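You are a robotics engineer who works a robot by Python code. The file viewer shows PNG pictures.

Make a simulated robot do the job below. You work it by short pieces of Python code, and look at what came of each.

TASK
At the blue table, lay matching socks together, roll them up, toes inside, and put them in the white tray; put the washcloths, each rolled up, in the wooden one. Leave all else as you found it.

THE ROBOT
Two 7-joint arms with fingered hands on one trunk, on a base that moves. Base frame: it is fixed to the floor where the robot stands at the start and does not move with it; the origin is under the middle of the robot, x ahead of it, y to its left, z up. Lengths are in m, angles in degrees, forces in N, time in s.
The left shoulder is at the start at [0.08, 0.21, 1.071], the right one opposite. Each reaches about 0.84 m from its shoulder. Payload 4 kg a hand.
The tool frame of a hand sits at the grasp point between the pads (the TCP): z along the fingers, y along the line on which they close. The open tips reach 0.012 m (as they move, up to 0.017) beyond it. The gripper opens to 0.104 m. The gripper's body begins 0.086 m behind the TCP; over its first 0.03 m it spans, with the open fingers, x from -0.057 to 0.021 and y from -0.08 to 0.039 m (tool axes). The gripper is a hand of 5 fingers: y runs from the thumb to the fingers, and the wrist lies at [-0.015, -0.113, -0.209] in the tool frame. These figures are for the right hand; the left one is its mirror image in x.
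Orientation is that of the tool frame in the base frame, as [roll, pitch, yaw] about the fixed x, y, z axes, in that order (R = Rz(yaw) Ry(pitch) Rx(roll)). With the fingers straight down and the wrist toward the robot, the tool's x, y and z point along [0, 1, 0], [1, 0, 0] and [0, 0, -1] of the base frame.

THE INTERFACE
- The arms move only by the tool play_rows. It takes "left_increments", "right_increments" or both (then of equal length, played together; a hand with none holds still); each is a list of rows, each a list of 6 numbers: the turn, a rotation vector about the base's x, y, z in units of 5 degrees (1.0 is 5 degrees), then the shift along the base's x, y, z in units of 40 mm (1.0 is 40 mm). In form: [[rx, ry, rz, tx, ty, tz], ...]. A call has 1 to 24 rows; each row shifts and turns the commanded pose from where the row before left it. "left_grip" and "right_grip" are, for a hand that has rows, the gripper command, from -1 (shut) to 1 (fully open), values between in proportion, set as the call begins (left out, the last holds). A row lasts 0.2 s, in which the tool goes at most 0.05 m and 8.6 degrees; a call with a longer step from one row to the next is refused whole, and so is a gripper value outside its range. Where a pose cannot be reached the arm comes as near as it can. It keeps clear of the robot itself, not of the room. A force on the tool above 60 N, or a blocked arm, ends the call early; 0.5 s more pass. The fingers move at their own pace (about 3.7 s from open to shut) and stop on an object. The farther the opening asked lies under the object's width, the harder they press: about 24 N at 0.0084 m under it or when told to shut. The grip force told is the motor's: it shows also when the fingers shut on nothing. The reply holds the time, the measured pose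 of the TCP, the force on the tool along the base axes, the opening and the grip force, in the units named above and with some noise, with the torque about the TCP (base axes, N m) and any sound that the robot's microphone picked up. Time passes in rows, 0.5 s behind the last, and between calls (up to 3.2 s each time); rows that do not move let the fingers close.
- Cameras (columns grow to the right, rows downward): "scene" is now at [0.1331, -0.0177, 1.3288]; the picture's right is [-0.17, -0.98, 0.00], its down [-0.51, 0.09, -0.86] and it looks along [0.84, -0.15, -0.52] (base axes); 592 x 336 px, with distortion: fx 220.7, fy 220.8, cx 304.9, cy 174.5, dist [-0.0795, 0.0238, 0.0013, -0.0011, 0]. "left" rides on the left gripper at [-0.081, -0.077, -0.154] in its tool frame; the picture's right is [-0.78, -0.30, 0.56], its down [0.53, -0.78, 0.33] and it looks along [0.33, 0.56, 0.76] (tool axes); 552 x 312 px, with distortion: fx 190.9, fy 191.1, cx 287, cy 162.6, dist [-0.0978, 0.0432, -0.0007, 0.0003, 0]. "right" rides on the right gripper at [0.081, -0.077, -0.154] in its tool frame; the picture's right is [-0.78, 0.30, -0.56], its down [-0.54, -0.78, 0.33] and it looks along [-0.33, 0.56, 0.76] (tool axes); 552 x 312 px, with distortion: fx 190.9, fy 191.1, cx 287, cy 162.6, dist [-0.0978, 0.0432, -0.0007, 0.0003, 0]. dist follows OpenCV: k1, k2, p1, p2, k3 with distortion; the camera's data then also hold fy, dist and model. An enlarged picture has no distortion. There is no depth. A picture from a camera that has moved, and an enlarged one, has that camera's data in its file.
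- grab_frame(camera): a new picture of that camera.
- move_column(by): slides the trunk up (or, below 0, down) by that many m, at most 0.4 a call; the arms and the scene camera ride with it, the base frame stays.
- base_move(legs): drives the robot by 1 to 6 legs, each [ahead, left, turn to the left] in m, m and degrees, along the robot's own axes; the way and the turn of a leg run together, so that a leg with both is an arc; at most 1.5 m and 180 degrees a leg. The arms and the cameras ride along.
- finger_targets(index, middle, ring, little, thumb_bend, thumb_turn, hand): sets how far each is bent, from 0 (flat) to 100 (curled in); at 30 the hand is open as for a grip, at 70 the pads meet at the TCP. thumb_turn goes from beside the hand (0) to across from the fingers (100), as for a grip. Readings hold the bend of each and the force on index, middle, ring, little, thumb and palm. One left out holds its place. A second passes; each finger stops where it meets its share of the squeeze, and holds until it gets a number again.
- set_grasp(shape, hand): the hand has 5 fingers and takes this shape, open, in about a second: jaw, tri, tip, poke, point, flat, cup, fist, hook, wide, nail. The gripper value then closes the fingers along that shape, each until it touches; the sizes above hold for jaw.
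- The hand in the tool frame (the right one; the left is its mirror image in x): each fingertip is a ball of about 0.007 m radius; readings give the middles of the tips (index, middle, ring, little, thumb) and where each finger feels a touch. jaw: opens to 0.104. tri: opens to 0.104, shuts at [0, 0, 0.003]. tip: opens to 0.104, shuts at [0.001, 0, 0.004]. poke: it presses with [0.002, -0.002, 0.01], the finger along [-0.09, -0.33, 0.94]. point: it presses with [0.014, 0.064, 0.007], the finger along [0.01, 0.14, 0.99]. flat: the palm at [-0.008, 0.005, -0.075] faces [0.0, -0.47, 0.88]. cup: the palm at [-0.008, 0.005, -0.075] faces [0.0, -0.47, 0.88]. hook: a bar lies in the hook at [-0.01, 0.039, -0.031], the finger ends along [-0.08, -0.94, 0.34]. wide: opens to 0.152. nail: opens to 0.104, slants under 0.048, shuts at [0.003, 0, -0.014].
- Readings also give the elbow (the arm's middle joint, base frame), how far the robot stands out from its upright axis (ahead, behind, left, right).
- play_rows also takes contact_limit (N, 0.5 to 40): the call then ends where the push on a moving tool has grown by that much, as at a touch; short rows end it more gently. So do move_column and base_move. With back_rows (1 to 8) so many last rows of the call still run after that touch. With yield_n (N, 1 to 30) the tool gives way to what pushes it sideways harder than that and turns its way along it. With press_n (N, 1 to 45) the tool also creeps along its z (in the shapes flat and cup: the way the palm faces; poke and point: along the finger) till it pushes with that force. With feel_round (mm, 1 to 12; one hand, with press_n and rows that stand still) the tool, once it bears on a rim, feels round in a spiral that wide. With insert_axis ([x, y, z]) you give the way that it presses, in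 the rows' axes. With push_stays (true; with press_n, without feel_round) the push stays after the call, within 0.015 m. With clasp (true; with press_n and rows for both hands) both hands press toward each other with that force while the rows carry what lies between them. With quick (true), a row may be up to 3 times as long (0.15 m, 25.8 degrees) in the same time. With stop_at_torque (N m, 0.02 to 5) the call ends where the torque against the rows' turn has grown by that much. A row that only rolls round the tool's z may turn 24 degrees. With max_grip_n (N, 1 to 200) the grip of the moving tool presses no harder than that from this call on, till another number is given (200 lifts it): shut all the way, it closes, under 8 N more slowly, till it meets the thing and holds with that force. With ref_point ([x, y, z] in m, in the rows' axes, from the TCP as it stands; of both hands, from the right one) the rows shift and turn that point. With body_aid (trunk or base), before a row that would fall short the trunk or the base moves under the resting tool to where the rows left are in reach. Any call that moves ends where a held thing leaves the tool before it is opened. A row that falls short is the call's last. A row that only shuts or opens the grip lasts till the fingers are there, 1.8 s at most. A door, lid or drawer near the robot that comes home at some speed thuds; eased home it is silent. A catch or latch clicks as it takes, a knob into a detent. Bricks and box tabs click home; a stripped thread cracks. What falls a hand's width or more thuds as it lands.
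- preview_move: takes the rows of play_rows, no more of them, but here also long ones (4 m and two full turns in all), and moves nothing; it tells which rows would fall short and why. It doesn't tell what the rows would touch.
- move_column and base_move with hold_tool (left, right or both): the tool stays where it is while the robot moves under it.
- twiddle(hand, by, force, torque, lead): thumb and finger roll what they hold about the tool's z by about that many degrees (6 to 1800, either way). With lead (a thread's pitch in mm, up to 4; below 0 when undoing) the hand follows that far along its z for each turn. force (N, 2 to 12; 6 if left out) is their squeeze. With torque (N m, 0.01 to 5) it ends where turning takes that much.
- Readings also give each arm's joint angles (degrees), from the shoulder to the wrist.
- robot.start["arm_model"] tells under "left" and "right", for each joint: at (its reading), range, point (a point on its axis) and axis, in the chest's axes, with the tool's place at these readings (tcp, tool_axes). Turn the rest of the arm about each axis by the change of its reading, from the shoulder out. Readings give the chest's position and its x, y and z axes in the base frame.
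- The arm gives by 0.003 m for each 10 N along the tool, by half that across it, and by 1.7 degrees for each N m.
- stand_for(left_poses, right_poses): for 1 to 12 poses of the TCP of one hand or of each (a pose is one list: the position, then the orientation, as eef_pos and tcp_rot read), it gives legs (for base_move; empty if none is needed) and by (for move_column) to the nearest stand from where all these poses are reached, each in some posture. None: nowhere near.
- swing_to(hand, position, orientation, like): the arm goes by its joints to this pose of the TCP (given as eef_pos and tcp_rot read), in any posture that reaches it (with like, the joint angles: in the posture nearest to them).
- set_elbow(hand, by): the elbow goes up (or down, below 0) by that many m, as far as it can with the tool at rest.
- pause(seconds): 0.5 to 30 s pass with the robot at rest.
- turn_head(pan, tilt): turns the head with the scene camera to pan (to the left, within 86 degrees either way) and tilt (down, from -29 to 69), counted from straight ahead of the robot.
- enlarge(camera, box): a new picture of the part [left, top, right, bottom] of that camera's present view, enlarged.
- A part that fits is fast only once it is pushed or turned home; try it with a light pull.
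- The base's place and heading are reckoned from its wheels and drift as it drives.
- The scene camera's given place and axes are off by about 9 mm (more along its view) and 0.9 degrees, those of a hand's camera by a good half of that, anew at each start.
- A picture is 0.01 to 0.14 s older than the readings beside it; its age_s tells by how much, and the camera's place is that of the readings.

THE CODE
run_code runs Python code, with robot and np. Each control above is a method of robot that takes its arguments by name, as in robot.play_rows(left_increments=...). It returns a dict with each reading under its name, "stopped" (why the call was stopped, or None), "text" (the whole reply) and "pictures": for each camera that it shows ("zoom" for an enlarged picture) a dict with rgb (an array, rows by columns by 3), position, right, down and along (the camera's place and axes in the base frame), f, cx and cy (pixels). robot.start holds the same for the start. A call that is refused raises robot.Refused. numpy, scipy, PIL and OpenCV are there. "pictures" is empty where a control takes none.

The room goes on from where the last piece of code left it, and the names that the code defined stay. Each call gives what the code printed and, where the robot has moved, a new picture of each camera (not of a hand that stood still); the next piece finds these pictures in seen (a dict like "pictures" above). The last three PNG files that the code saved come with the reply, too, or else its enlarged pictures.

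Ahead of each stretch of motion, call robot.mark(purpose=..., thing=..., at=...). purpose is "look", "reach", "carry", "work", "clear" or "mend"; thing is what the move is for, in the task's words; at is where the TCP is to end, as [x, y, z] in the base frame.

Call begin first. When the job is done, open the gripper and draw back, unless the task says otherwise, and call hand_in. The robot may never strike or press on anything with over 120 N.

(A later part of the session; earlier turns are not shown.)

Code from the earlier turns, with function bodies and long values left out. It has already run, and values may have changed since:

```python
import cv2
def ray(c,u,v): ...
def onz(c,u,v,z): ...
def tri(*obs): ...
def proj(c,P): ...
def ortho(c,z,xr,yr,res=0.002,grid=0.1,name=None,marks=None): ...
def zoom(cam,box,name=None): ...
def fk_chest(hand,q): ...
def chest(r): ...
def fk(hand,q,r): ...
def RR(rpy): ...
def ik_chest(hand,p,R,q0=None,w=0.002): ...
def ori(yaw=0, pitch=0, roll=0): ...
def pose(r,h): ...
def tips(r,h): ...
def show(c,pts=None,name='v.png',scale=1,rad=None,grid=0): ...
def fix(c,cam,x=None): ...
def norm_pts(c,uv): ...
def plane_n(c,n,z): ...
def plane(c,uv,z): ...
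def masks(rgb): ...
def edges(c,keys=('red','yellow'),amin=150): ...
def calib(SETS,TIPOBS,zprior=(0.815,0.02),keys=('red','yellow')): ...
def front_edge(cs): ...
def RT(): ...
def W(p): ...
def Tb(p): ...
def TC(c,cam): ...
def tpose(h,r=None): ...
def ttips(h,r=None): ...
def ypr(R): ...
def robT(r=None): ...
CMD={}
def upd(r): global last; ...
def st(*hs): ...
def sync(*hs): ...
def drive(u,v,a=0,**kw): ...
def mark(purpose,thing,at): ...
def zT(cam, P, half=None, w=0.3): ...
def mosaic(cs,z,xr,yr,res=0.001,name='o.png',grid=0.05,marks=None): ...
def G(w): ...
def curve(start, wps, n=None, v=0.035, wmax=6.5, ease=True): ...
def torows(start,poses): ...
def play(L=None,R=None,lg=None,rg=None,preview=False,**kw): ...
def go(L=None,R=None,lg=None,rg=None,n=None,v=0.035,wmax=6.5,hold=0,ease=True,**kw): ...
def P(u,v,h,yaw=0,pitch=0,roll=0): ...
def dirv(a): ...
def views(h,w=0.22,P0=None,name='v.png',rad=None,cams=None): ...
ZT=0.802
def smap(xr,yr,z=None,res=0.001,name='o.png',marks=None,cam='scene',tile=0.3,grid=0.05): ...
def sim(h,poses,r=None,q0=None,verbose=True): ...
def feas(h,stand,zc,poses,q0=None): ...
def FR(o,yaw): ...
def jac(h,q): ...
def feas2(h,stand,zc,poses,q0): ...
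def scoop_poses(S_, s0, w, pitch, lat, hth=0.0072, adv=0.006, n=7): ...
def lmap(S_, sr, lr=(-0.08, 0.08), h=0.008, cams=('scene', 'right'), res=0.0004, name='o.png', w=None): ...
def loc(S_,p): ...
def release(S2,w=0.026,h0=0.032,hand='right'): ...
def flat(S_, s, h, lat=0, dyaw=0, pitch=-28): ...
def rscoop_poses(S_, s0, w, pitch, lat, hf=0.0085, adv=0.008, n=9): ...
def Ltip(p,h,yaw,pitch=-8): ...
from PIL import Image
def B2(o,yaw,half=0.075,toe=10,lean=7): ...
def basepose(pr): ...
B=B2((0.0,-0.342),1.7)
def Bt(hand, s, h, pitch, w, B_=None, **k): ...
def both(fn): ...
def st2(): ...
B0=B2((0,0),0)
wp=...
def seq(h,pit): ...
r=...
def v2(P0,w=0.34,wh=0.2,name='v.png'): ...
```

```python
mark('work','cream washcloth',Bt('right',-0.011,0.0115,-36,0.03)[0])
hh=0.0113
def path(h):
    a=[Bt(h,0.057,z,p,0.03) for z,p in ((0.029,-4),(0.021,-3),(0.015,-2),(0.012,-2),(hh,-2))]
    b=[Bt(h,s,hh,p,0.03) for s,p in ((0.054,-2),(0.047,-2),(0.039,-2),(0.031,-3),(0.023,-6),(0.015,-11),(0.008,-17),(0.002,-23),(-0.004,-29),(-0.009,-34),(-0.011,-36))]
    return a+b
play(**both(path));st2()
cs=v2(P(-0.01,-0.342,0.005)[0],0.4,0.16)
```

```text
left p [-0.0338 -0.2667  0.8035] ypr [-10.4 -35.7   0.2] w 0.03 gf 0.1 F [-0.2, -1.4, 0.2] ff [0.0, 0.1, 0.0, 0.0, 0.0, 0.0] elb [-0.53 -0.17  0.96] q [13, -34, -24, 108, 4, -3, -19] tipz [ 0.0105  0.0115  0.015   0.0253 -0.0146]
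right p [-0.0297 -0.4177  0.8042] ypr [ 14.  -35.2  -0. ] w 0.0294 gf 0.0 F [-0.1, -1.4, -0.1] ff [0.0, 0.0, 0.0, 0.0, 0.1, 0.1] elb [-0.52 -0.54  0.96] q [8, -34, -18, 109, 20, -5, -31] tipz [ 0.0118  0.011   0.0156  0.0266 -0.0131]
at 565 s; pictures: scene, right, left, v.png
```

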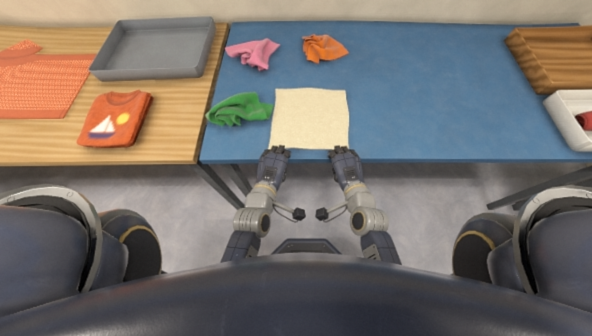

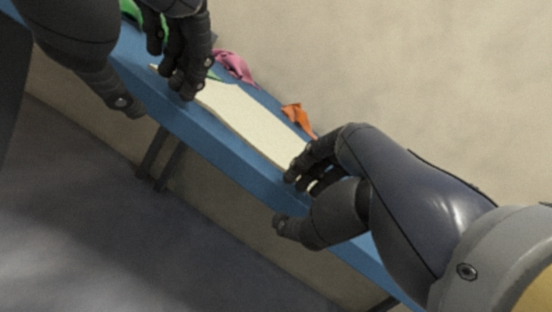

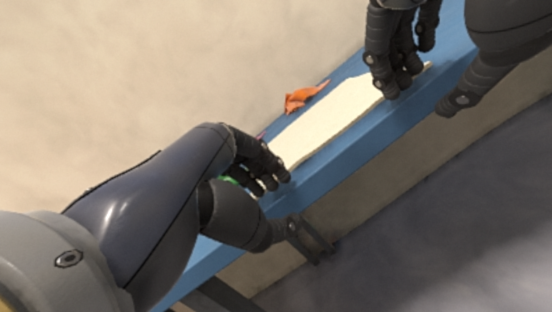

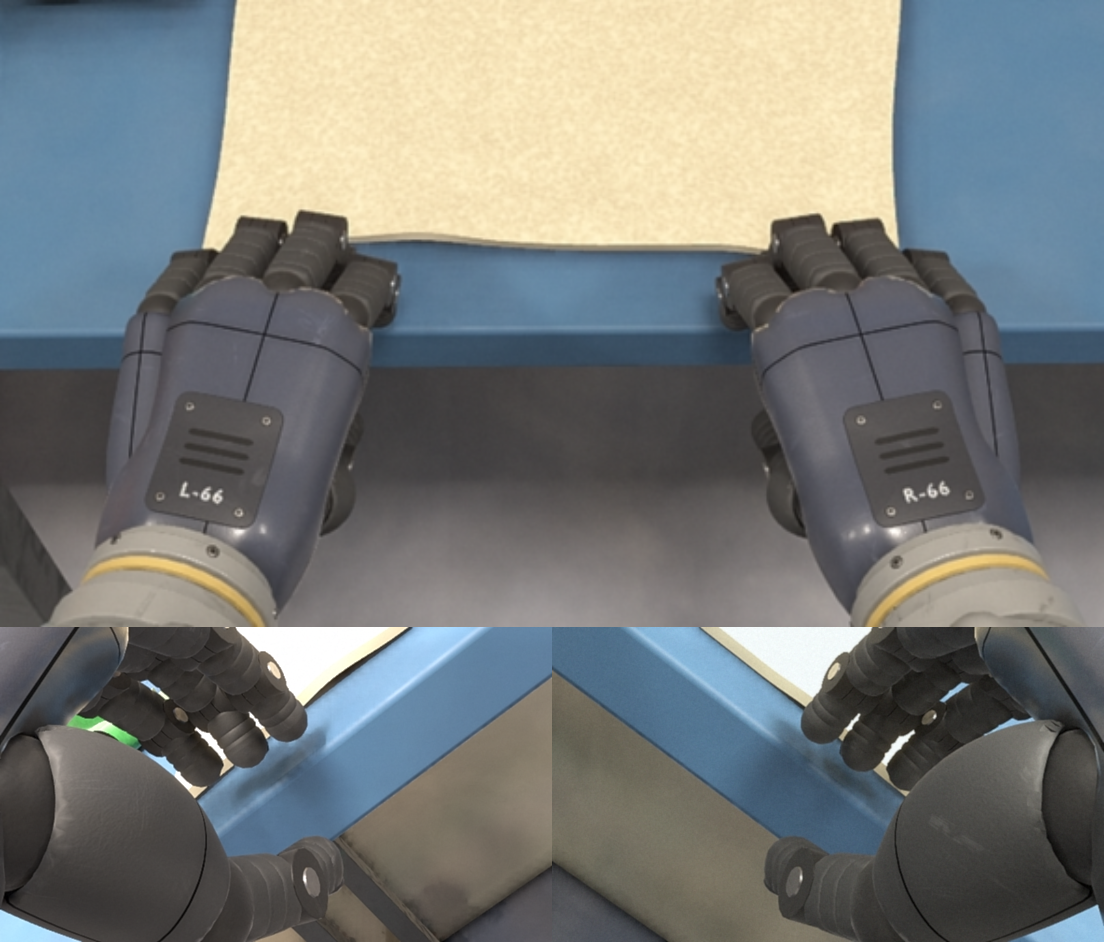

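```python
mark('mend','cream washcloth',Bt('right',0.05,0.010,-2,0.03)[0])
go(**both(lambda h:[Bt(h,0.0,0.024,-22,0.03),Bt(h,0.03,0.027,-8,0.03),Bt(h,0.05,0.02,-1,0.03),Bt(h,0.05,0.0125,0,0.03)]),v=0.02)
st2()
play(**both(lambda h:[CMD[h]]*5),press_n=4);st2()
cs=v2(P(0.03,-0.342,0.005)[0],0.4,0.16)
```

```text
left p [ 0.026  -0.2651  0.8183] ypr [-8.2 -0.1 -6.7] w 0.03 gf 0.1 F [-0.8, 0.0, 0.9] ff [0.0, 0.1, 0.1, 0.0, 0.0, 0.0] elb [-0.33 -0.09  0.9 ] q [36, 10, -59, 106, 4, -73, 18] tipz [0.0125 0.0114 0.0132 0.023  0.0127]
right p [ 0.0303 -0.4157  0.8185] ypr [11.8  0.   6.9] w 0.0293 gf 0.0 F [-1.2, 0.9, 0.6] ff [0.1, 0.0, 0.0, 0.0, 0.1, 0.0] elb [-0.33 -0.58  0.9 ] q [34, 7, -52, 106, 6, -73, 12] tipz [0.0136 0.0105 0.0129 0.0236 0.0136]
left p [ 0.0256 -0.2648  0.8151] ypr [-8.2 -0.1 -6.7] w 0.03 gf 0.0 F [-0.5, -0.3, 1.8] ff [0.1, 0.0, 0.0, 0.1, 0.0, 0.0] elb [-0.33 -0.1   0.9 ] q [36, 9, -59, 105, 4, -72, 18] tipz [0.0093 0.0082 0.01   0.0198 0.0095]
right p [ 0.0302 -0.4156  0.8149] ypr [11.8 -0.2  6.9] w 0.0301 gf 0.0 F [-0.7, 1.2, 3.6] ff [0.1, 0.1, 0.1, 0.0, 0.0, 0.0] elb [-0.33 -0.58  0.9 ] q [34, 7, -51, 106, 6, -72, 11] tipz [0.0101 0.008  0.0098 0.0201 0.0099]
at 570 s; pictures: scene, right, left, v.png
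```

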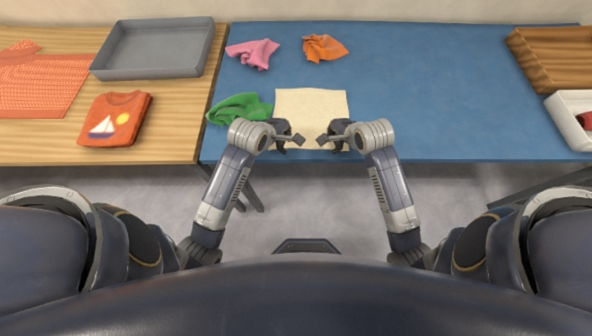

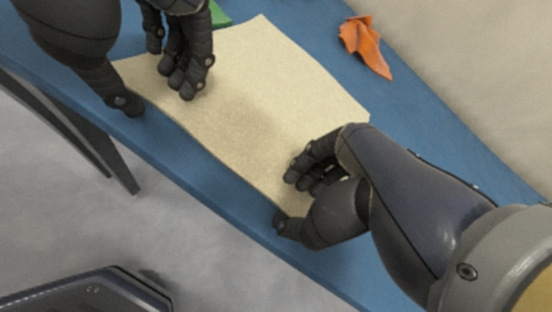

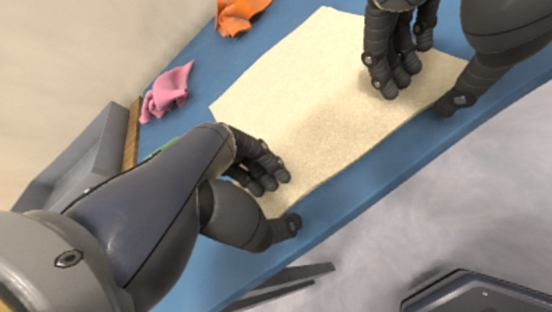

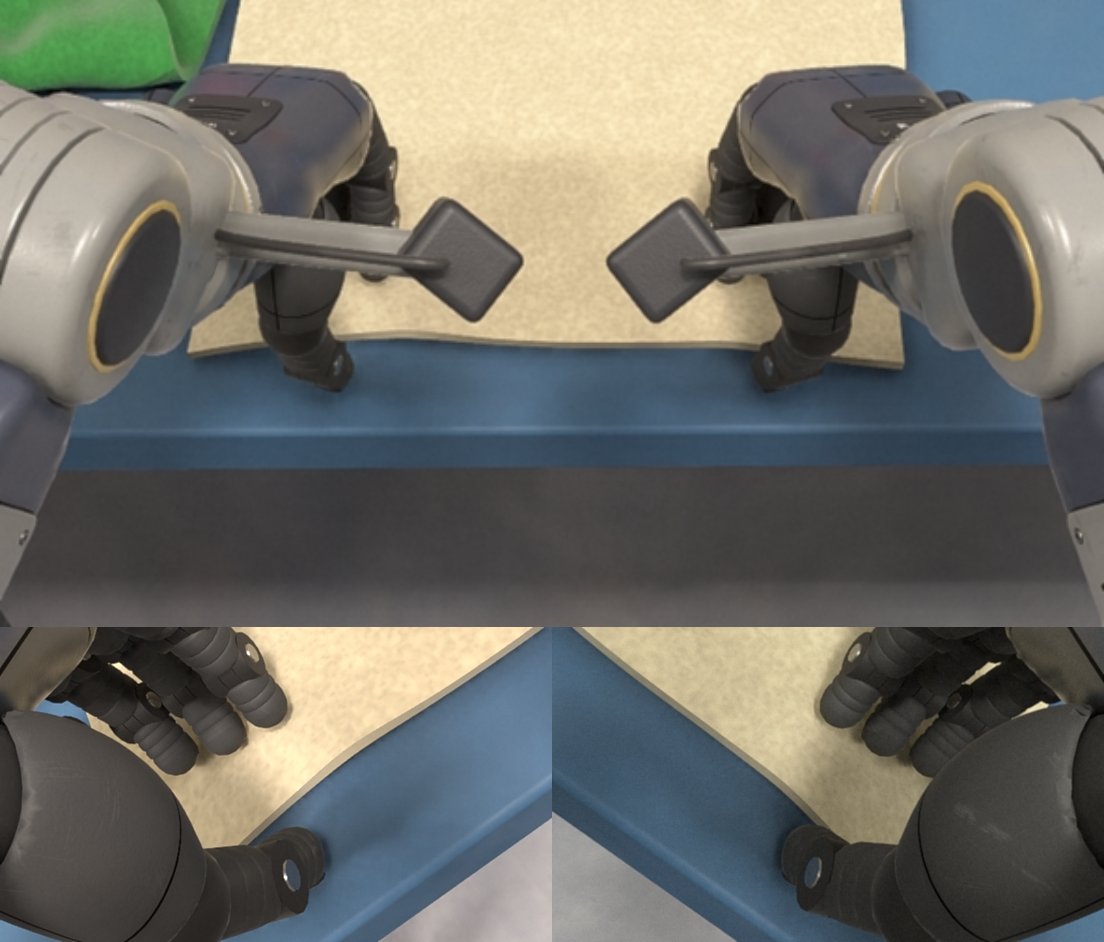

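```python
hh=0.0084
mark('work','cream washcloth',Bt('right',-0.010,hh,-36,0.03)[0])
play(**both(lambda h:[Bt(h,s,hh,p,0.03) for s,p in ((0.05,0),(0.047,0),(0.041,0),(0.034,0),(0.027,-1),(0.022,-3))]));st2()
cs=v2(P(0.01,-0.342,0.005)[0],0.4,0.16)
```

```text
left p [-0.0029 -0.2681  0.8137] ypr [-8.2 -2.9 -6.9] w 0.0294 gf 0.1 F [0.0, -0.7, 2.3] ff [0.0, 0.0, 0.0, 0.1, 0.1, 0.0] elb [-0.39 -0.14  0.9 ] q [40, -4, -57, 111, -2, -68, 8] tipz [0.009  0.0078 0.0096 0.0194 0.007 ]
right p [ 0.0026 -0.4172  0.8143] ypr [11.8 -3.1  6.3] w 0.0293 gf 0.0 F [-0.3, 2.2, 6.3] ff [0.0, 0.1, 0.0, 0.0, 0.1, 0.0] elb [-0.38 -0.54  0.9 ] q [36, -5, -49, 112, 0, -68, 3] tipz [0.0106 0.0087 0.0102 0.0212 0.0082]
at 571 s; pictures: scene, right, left, v.png
```

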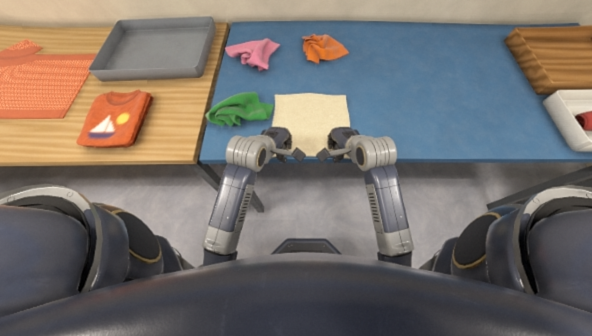

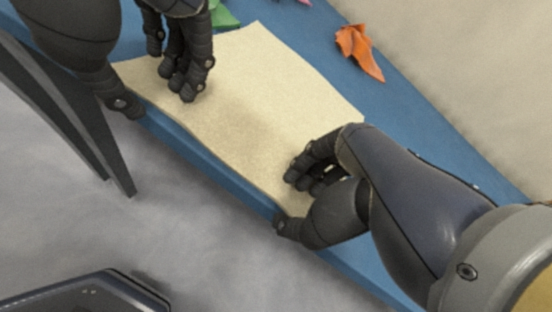

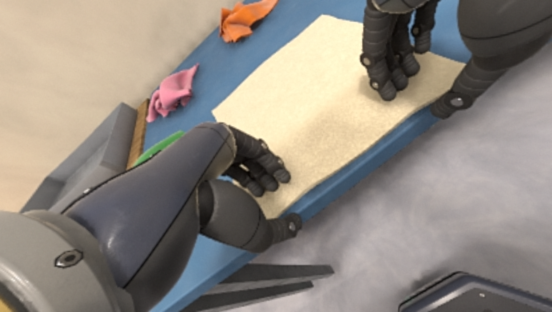

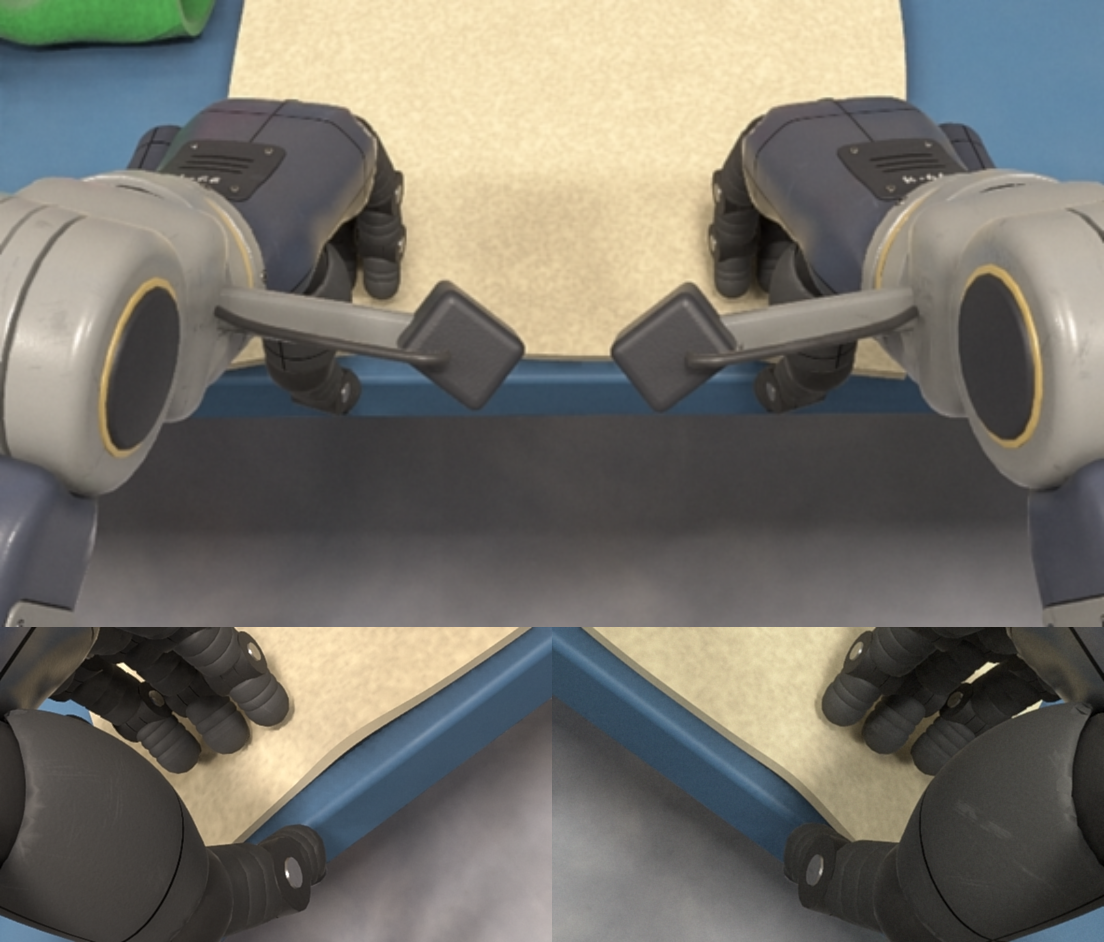

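```python
hh=0.0088
play(**both(lambda h:[Bt(h,s,hh,p,0.03) for s,p in ((0.019,-5),(0.014,-10),(0.008,-16),(0.002,-22),(-0.003,-28),(-0.007,-33),(-0.009,-36))]));st2()
cs=v2(P(-0.02,-0.342,0.003)[0],0.4,0.16)
```

```text
left p [-0.0317 -0.2686  0.7998] ypr [-10.6 -35.1  -0.1] w 0.0307 gf 0.1 F [-1.0, -1.5, 1.1] ff [0.1, 0.0, 0.0, 0.1, 0.0, 0.0] elb [-0.53 -0.17  0.96] q [13, -34, -24, 107, 6, -4, -21] tipz [ 0.0067  0.0082  0.011   0.0212 -0.0181]
right p [-0.028  -0.4178  0.8007] ypr [ 14.  -35.3  -0.4] w 0.0293 gf 0.0 F [1.8, 1.0, 3.2] ff [0.1, 0.0, 0.0, 0.1, 0.1, 0.0] elb [-0.52 -0.54  0.96] q [8, -33, -18, 108, 18, -4, -29] tipz [ 0.0083  0.0088  0.0116  0.0234 -0.0166]
at 574 s; pictures: scene, right, left, v.png
```

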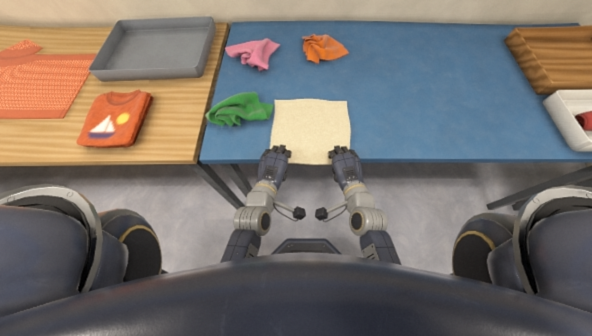

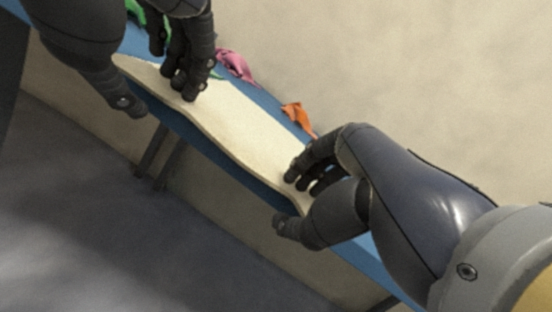

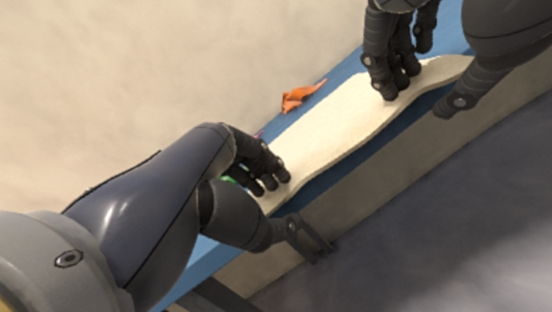

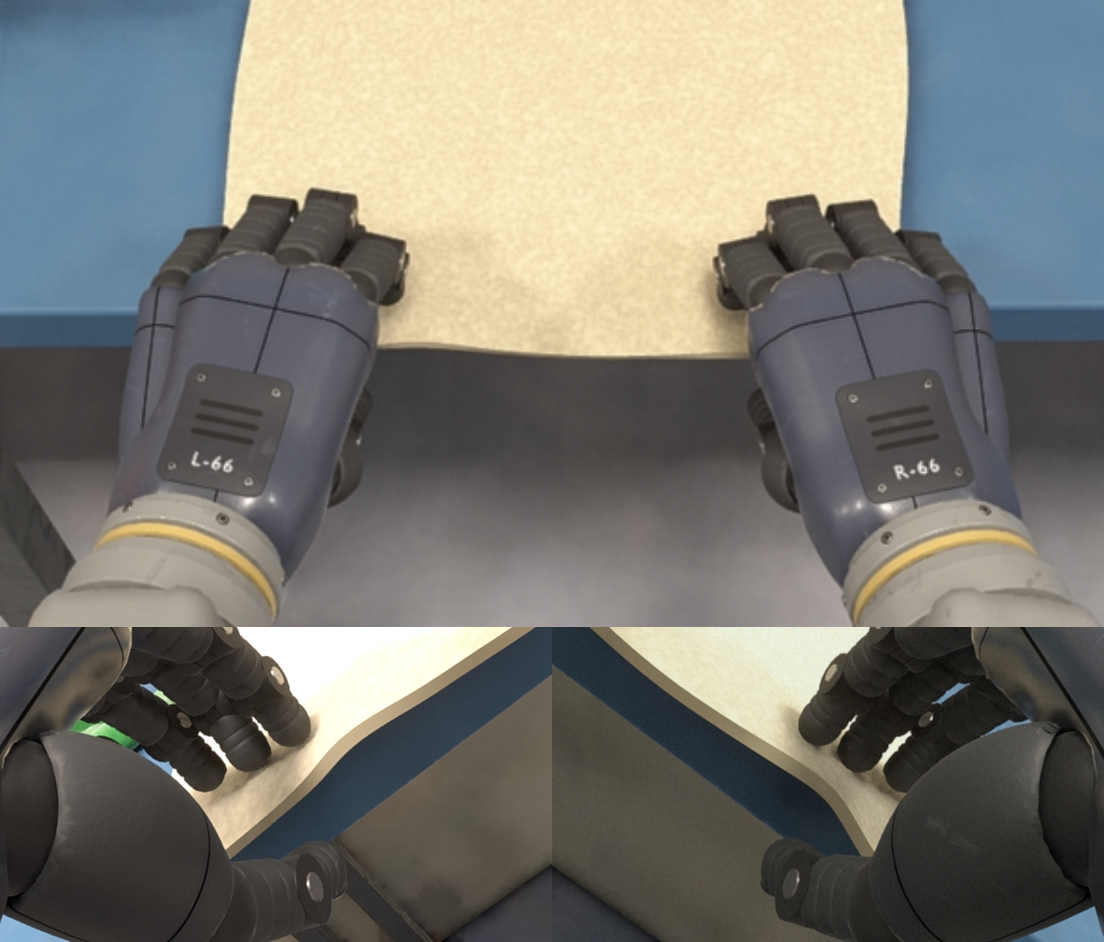

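```python
def closing(h):
    out=[]
    for k in range(1,9):
        f=min(1,k/5.9);out.append(Bt(h,-0.009,0.0092+0.003*f**2,-36,0.03*(1-f)+0.002*f))
    return out
play(**both(closing),lg=-1,rg=-1,max_grip_n=9);st2()
cs=v2(P(-0.02,-0.342,0.006)[0],0.4,0.14)
```

```text
left p [-0.0202 -0.2689  0.8116] ypr [-10.6 -35.1  -0.1] w 0.0 gf 8.7 F [-0.5, -2.8, -0.4] ff [0.0, 0.1, 0.0, 0.0, 0.1, 0.0] elb [-0.52 -0.18  0.95] q [16, -32, -27, 108, 6, -8, -21] tipz [0.0083 0.008  0.0092 0.0208 0.001 ]
right p [-0.0166 -0.4176  0.8122] ypr [ 14.1 -35.2  -0.4] w 0.0 gf 9.0 F [-1.2, 1.9, 0.2] ff [0.0, 0.0, 0.0, 0.0, 0.0, 0.0] elb [-0.52 -0.53  0.95] q [11, -32, -20, 109, 16, -8, -28] tipz [0.0095 0.008  0.0103 0.0218 0.0023]
at 576 s; pictures: scene, right, left, v.png
```

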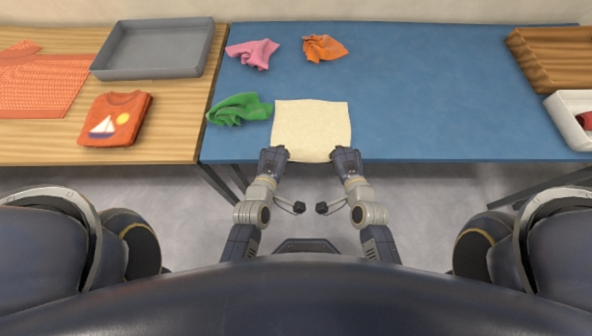

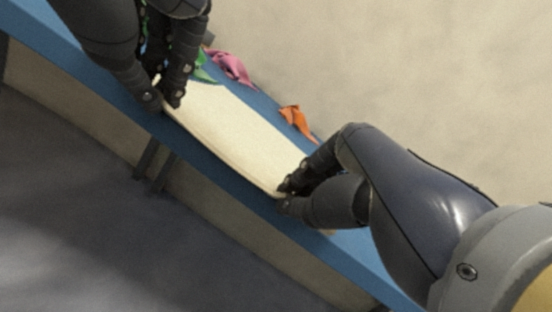

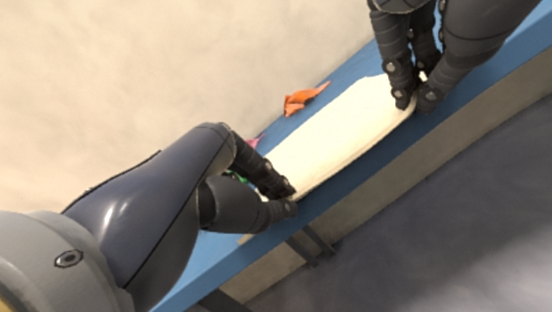

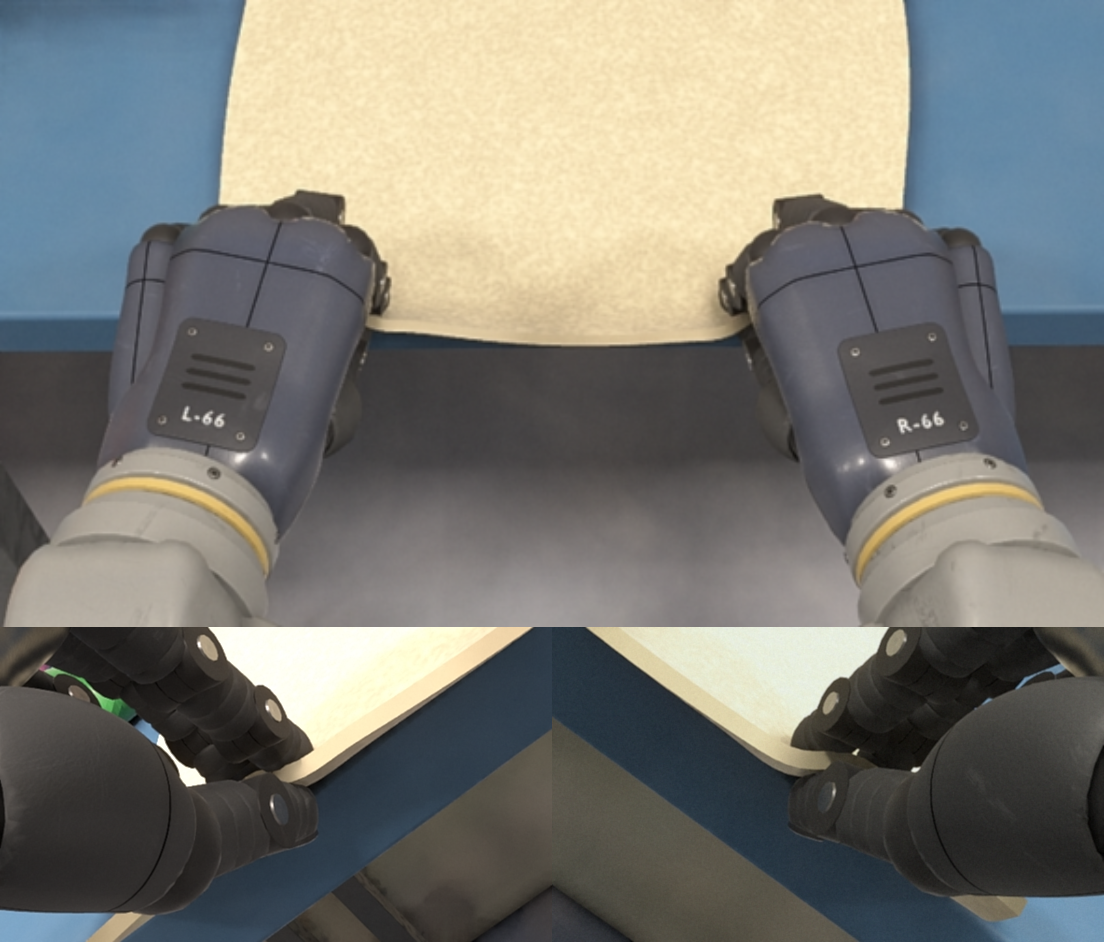

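```python
mark('work','cream washcloth',B('right',0.05,0.02,50)[0])
go(**both(lambda h:[B(h,-0.016,0.022,-22,hw=0.0755),B(h,-0.004,0.036,2,hw=0.076),B(h,0.02,0.037,26,hw=0.076),B(h,0.042,0.027,44,hw=0.076),B(h,0.051,0.02,50,hw=0.076)]),v=0.016,wmax=7);st2()
cs=v2(P(0.04,-0.342,0.012)[0],0.4,0.16)
```

```text
left p [ 0.05   -0.2646  0.8226] ypr [-13.2  49.3 -18.7] w 0.0 gf 9.1 F [-0.2, -3.1, 2.2] ff [0.0, 0.0, 0.0, 0.0, 0.0, 0.1] elb [-0.13 -0.08  1.  ] q [9, 52, -44, 52, 50, -101, 25] tipz [0.0171 0.0131 0.0156 0.018  0.0255]
right p [ 0.0535 -0.4167  0.8226] ypr [16.6 49.2 18.4] w 0.0 gf 9.3 F [-2.2, 3.0, 1.7] ff [0.1, 0.1, 0.1, 0.0, 0.0, 0.0] elb [-0.13 -0.6   1.  ] q [11, 50, -43, 54, 48, -103, 22] tipz [0.015  0.0144 0.0153 0.0184 0.0257]
at 580 s; pictures: scene, right, left, v.png
```

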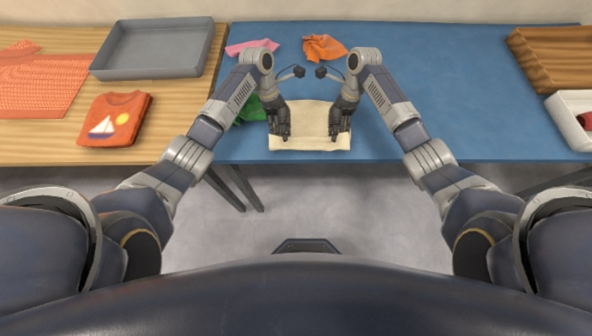

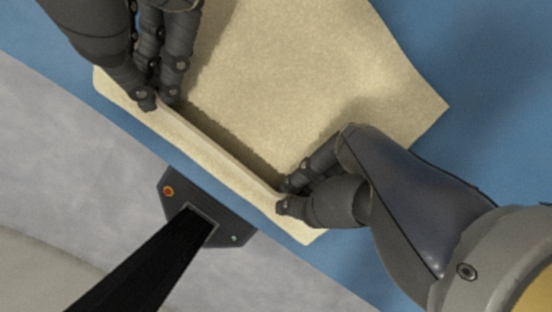

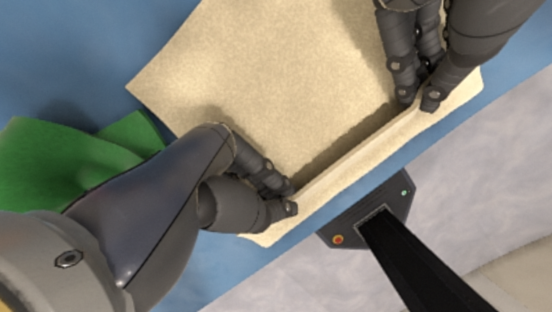

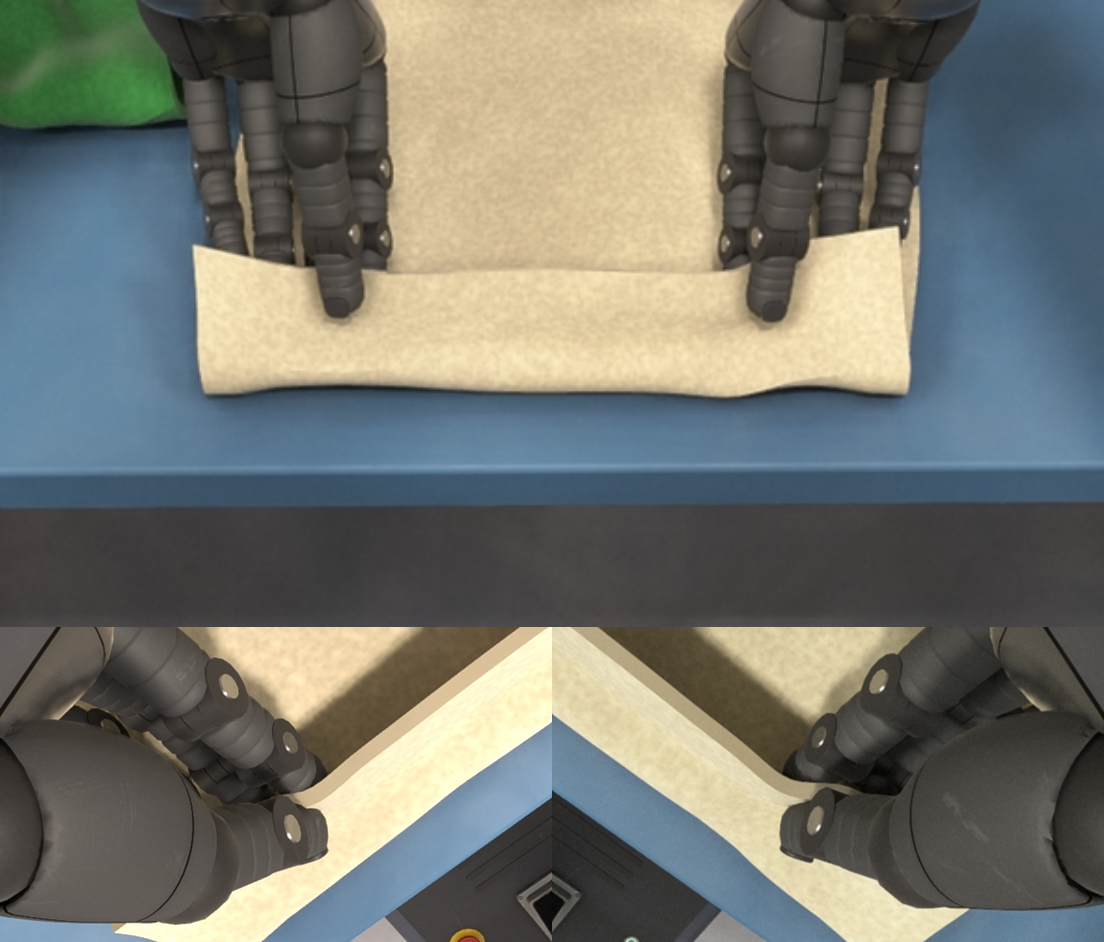

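```python
rel=[(0.056,0.0138,48,0.005),(0.061,0.0135,44,0.011),(0.067,0.013,39,0.016),(0.074,0.0128,34,0.021),(0.08,0.0128,29,0.021),(0.084,0.0128,25,0.021)]
play(**both(lambda h:[Bt(h,s,z,p,w,hw=0.076) for s,z,p,w in rel]),lg=G(0.021),rg=G(0.021));st2()
cs=v2(P(0.04,-0.342,0.012)[0],0.4,0.16)
```

```text
left p [ 0.0674 -0.264   0.825 ] ypr [ -9.6  24.8 -11.6] w 0.0209 gf 0.1 F [0.1, 0.4, 0.8] ff [0.0, 0.1, 0.0, 0.1, 0.0, 0.0] elb [-0.18 -0.05  0.96] q [20, 41, -51, 78, 36, -89, 28] tipz [0.0129 0.0102 0.0103 0.0183 0.029 ]
right p [ 0.0708 -0.4161  0.8238] ypr [12.7 24.7 11.7] w 0.0186 gf 0.7 F [-0.6, 1.3, 2.2] ff [0.1, 0.1, 0.0, 0.0, 0.0, 0.1] elb [-0.18 -0.63  0.96] q [21, 39, -48, 80, 34, -90, 24] tipz [0.0132 0.0089 0.0115 0.0191 0.026 ]
at 582 s; pictures: scene, right, left, v.png
```

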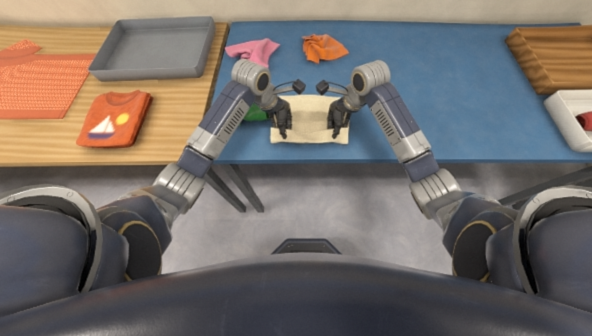

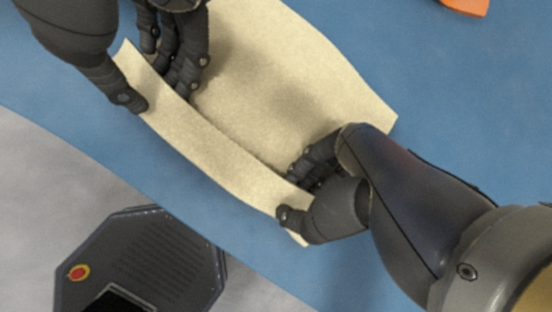

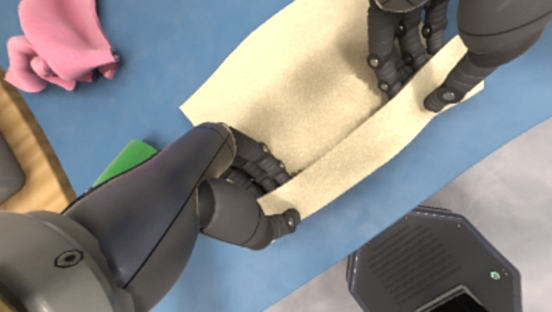

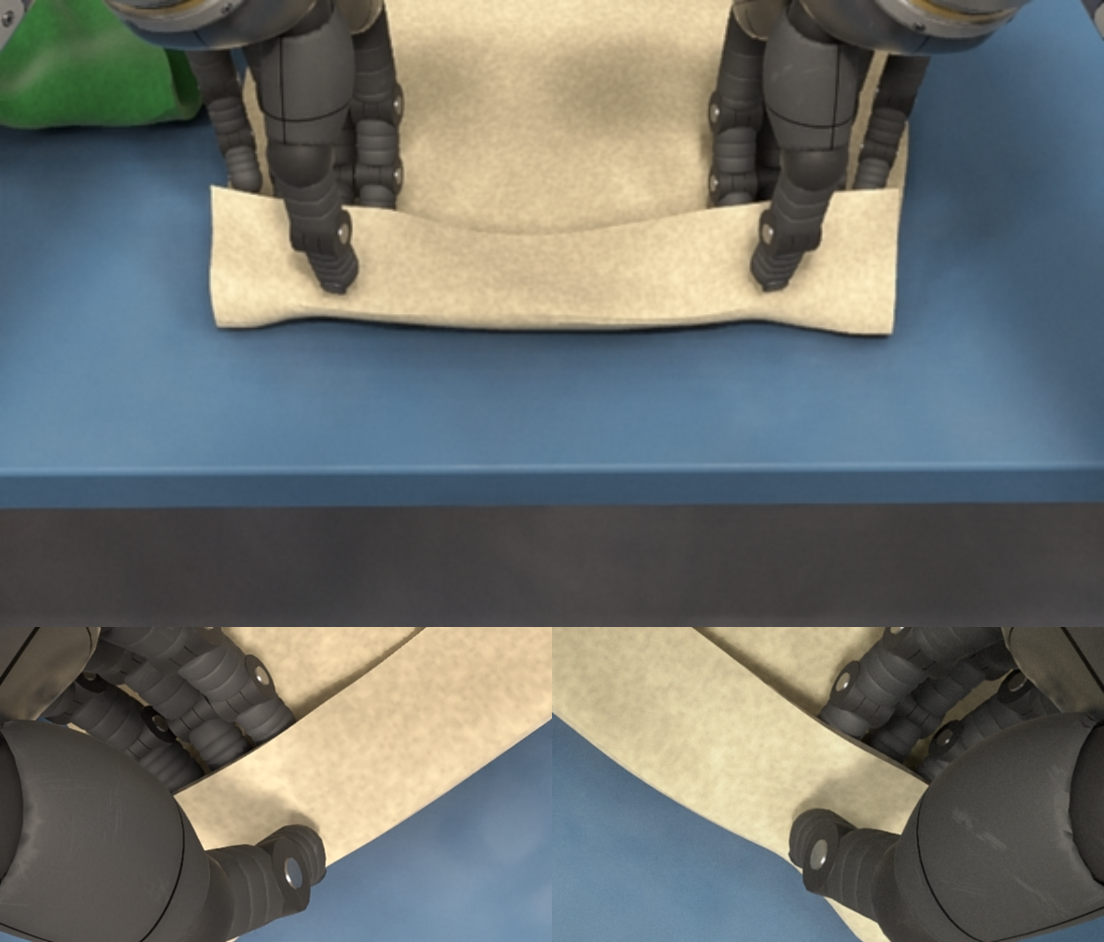

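```python
rel=[(0.085,0.016,25),(0.091,0.018,24),(0.099,0.019,22),(0.106,0.021,19),(0.108,0.029,15),(0.102,0.039,10),(0.09,0.044,5),(0.08,0.042,0)]
play(**both(lambda h:[Bt(h,s,z,p,0.026,hw=0.076) for s,z,p in rel]),lg=G(0.026),rg=G(0.026));st2()
cs=v2(P(0.06,-0.342,0.012)[0],0.4,0.16)
```

```text
left p [ 0.0579 -0.2645  0.8479] ypr [-8.4  0.1 -7.1] w 0.0246 gf 0.0 F [-0.3, -1.4, -0.6] ff [0.0, 0.0, 0.1, 0.1, 0.1, 0.1] elb [-0.27 -0.05  0.92] q [33, 24, -60, 102, 13, -77, 26] tipz [0.0432 0.0401 0.0435 0.0518 0.0428]
right p [ 0.0611 -0.416   0.8463] ypr [11.6  0.2  7.1] w 0.0259 gf 0.1 F [-1.9, 0.7, 0.1] ff [0.0, 0.0, 0.0, 0.0, 0.0, 0.0] elb [-0.27 -0.62  0.91] q [33, 20, -56, 103, 13, -77, 20] tipz [0.0409 0.039  0.0409 0.0503 0.0417]
at 585 s; pictures: scene, right, left, v.png
```

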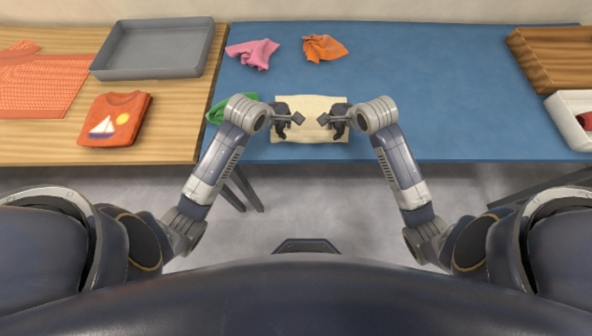

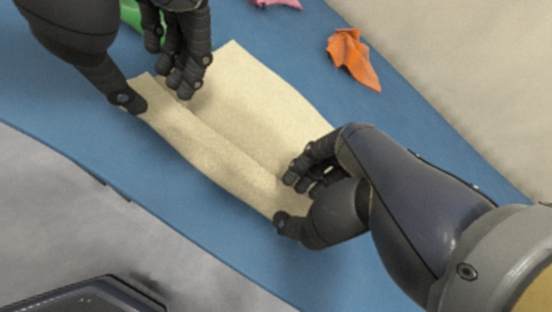

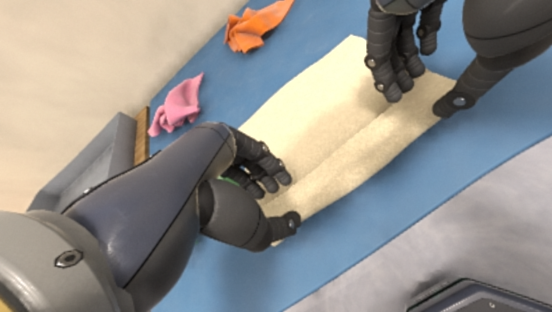

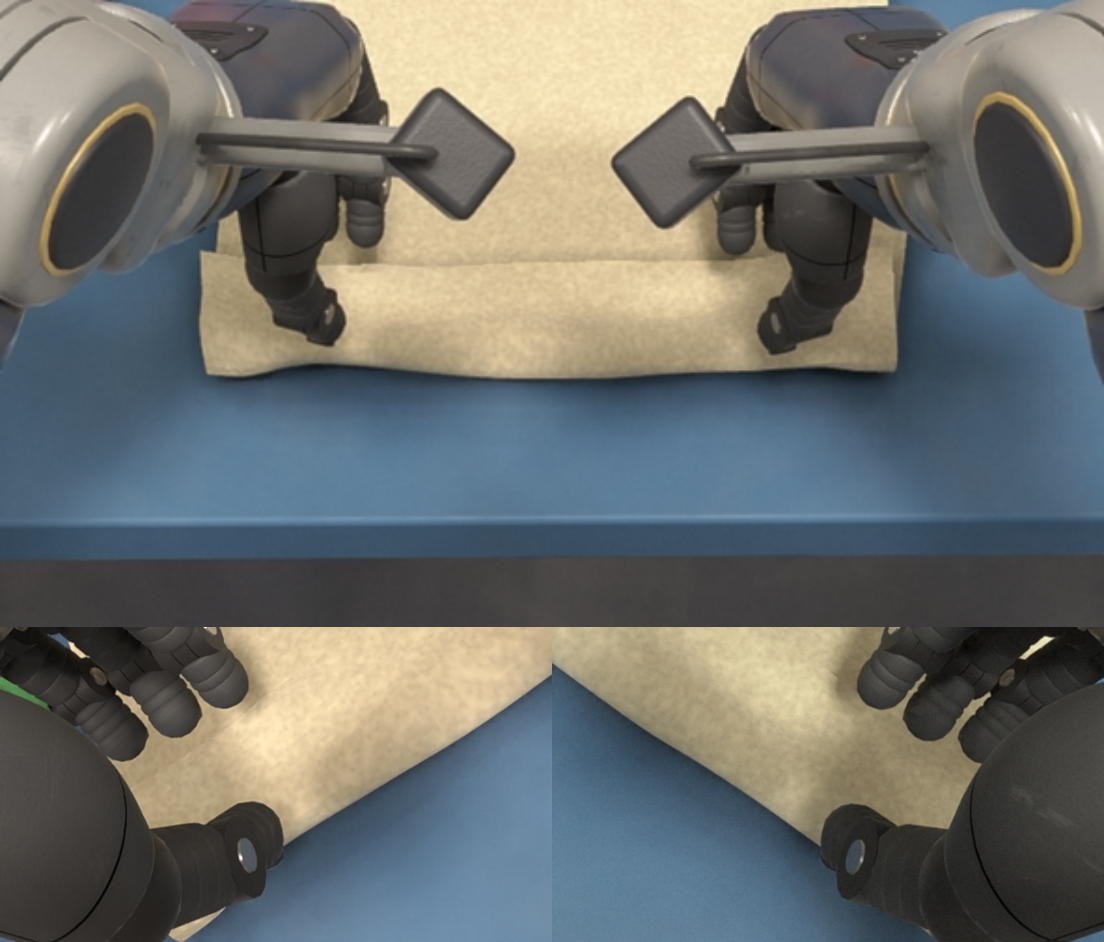

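```python
def bmap(sr,h=0.008,lr=(-0.16,0.16),res=0.00035,name='o.png',B_=None):
    B_=B_ or B;o=(B_('left',0,0)[0]+B_('right',0,0)[0])/2;d=B_('left',1,0)[0]-B_('left',0,0)[0];l=np.cross([0,0,1],d);M=np.stack([d,l,[0,0,1]],1);cs=[]
    for la in (lr[0]/2,lr[1]/2):
        c=dict(zT('scene',o+np.mean(sr)*d+la*l+[0,0,h],w=max(0.22,1.9*(sr[1]-sr[0]))));c['position']=(c['position']-o*[1,1,0])@M
        for k in ('right','down','along'): c[k]=c[k]@M
        cs.append(c)
    mosaic(cs,ZT+h,sr,lr,res,name,0.02)
def cross(s,h=0.012,w=0.13,name='x.png'):
    # each hand seen by the other hand's camera (top) and by its own (bottom)
    ims=[show(zT(c,B(t,s,h)[0],w=w),None,None) for c,t in (('right','left'),('left','right'),('left','left'),('right','right'))]
    Image.fromarray(np.vstack([np.hstack(ims[:2]),np.hstack(ims[2:])])).save(name)
bmap((0.0,0.13));cross(0.06)
```

```text
at 585 s; pictures: o.png, x.png
```

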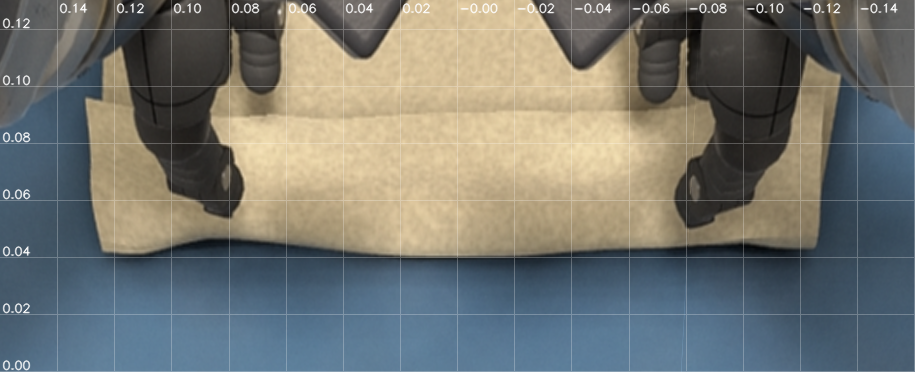

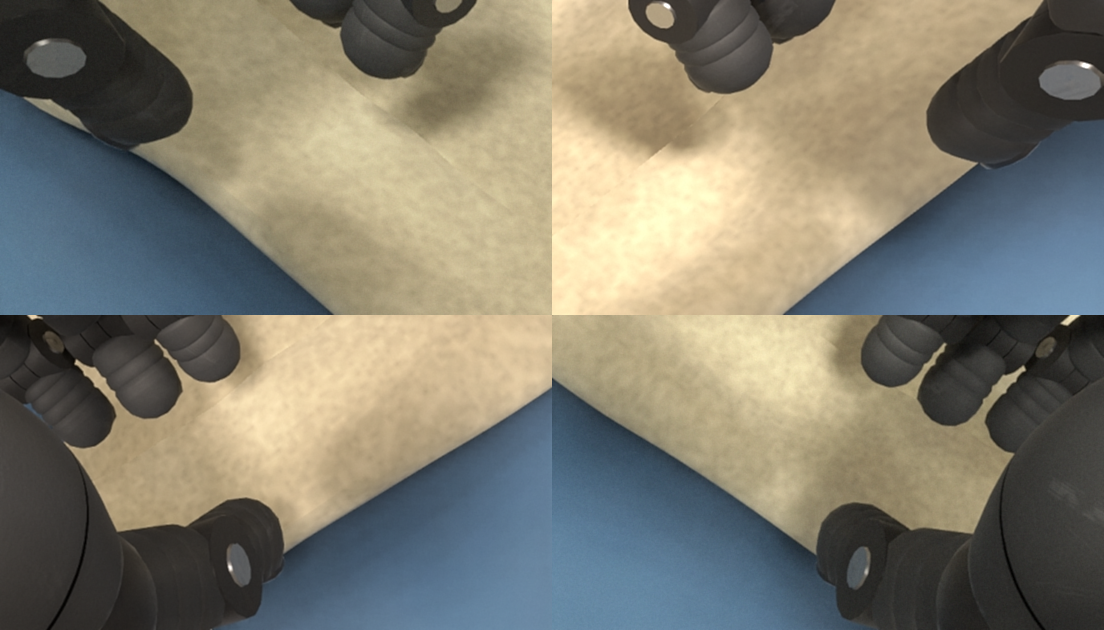

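```python
mark('work','cream washcloth',B('right',0.0675,0.014,0)[0])
go(**both(lambda h:[Bt(h,0.0855,0.025,-1,0.022,hw=0.076),Bt(h,0.086,0.0098,-2,0.022,hw=0.076)]),lg=G(0.022),rg=G(0.022),v=0.009);st2()
cross(0.067,name='x0.png')
play(**both(lambda h:[CMD[h]]*6),lg=-1,rg=-1,max_grip_n=9);st2()
cross(0.067)
cs=v2(P(0.065,-0.342,0.012)[0],0.4,0.16)
```

```text
left p [ 0.0646 -0.2647  0.8158] ypr [-8.4 -1.9 -6.8] w 0.0232 gf 0.0 F [1.1, -1.8, 3.3] ff [0.1, 0.0, 0.0, 0.1, 0.1, 0.1] elb [-0.29 -0.07  0.91] q [35, 19, -62, 98, 9, -68, 23] tipz [0.0106 0.0095 0.0114 0.0211 0.0119]
right p [ 0.0692 -0.4162  0.8165] ypr [11.7 -2.1  6.7] w 0.0231 gf 0.0 F [-2.1, 0.8, 6.2] ff [0.0, 0.1, 0.0, 0.1, 0.0, 0.0] elb [-0.29 -0.61  0.91] q [36, 16, -58, 100, 10, -68, 17] tipz [0.0117 0.0106 0.012  0.0221 0.0122]
left p [ 0.0644 -0.2654  0.8167] ypr [-8.5 -1.9 -6.9] w 0.0 gf 8.6 F [0.1, -2.2, 5.0] ff [0.1, 0.0, 0.0, 0.0, 0.0, 0.1] elb [-0.29 -0.07  0.91] q [35, 19, -62, 98, 9, -69, 23] tipz [0.011  0.009  0.0105 0.0215 0.0108]
right p [ 0.0691 -0.4161  0.8169] ypr [11.7 -2.1  6.7] w 0.0 gf 8.6 F [-2.1, 1.2, 6.7] ff [0.0, 0.0, 0.0, 0.0, 0.0, 0.0] elb [-0.29 -0.61  0.91] q [36, 17, -58, 100, 10, -69, 17] tipz [0.0115 0.0111 0.0123 0.0221 0.0103]
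at 589 s; pictures: scene, right, left, x0.png, x.png, v.png
```

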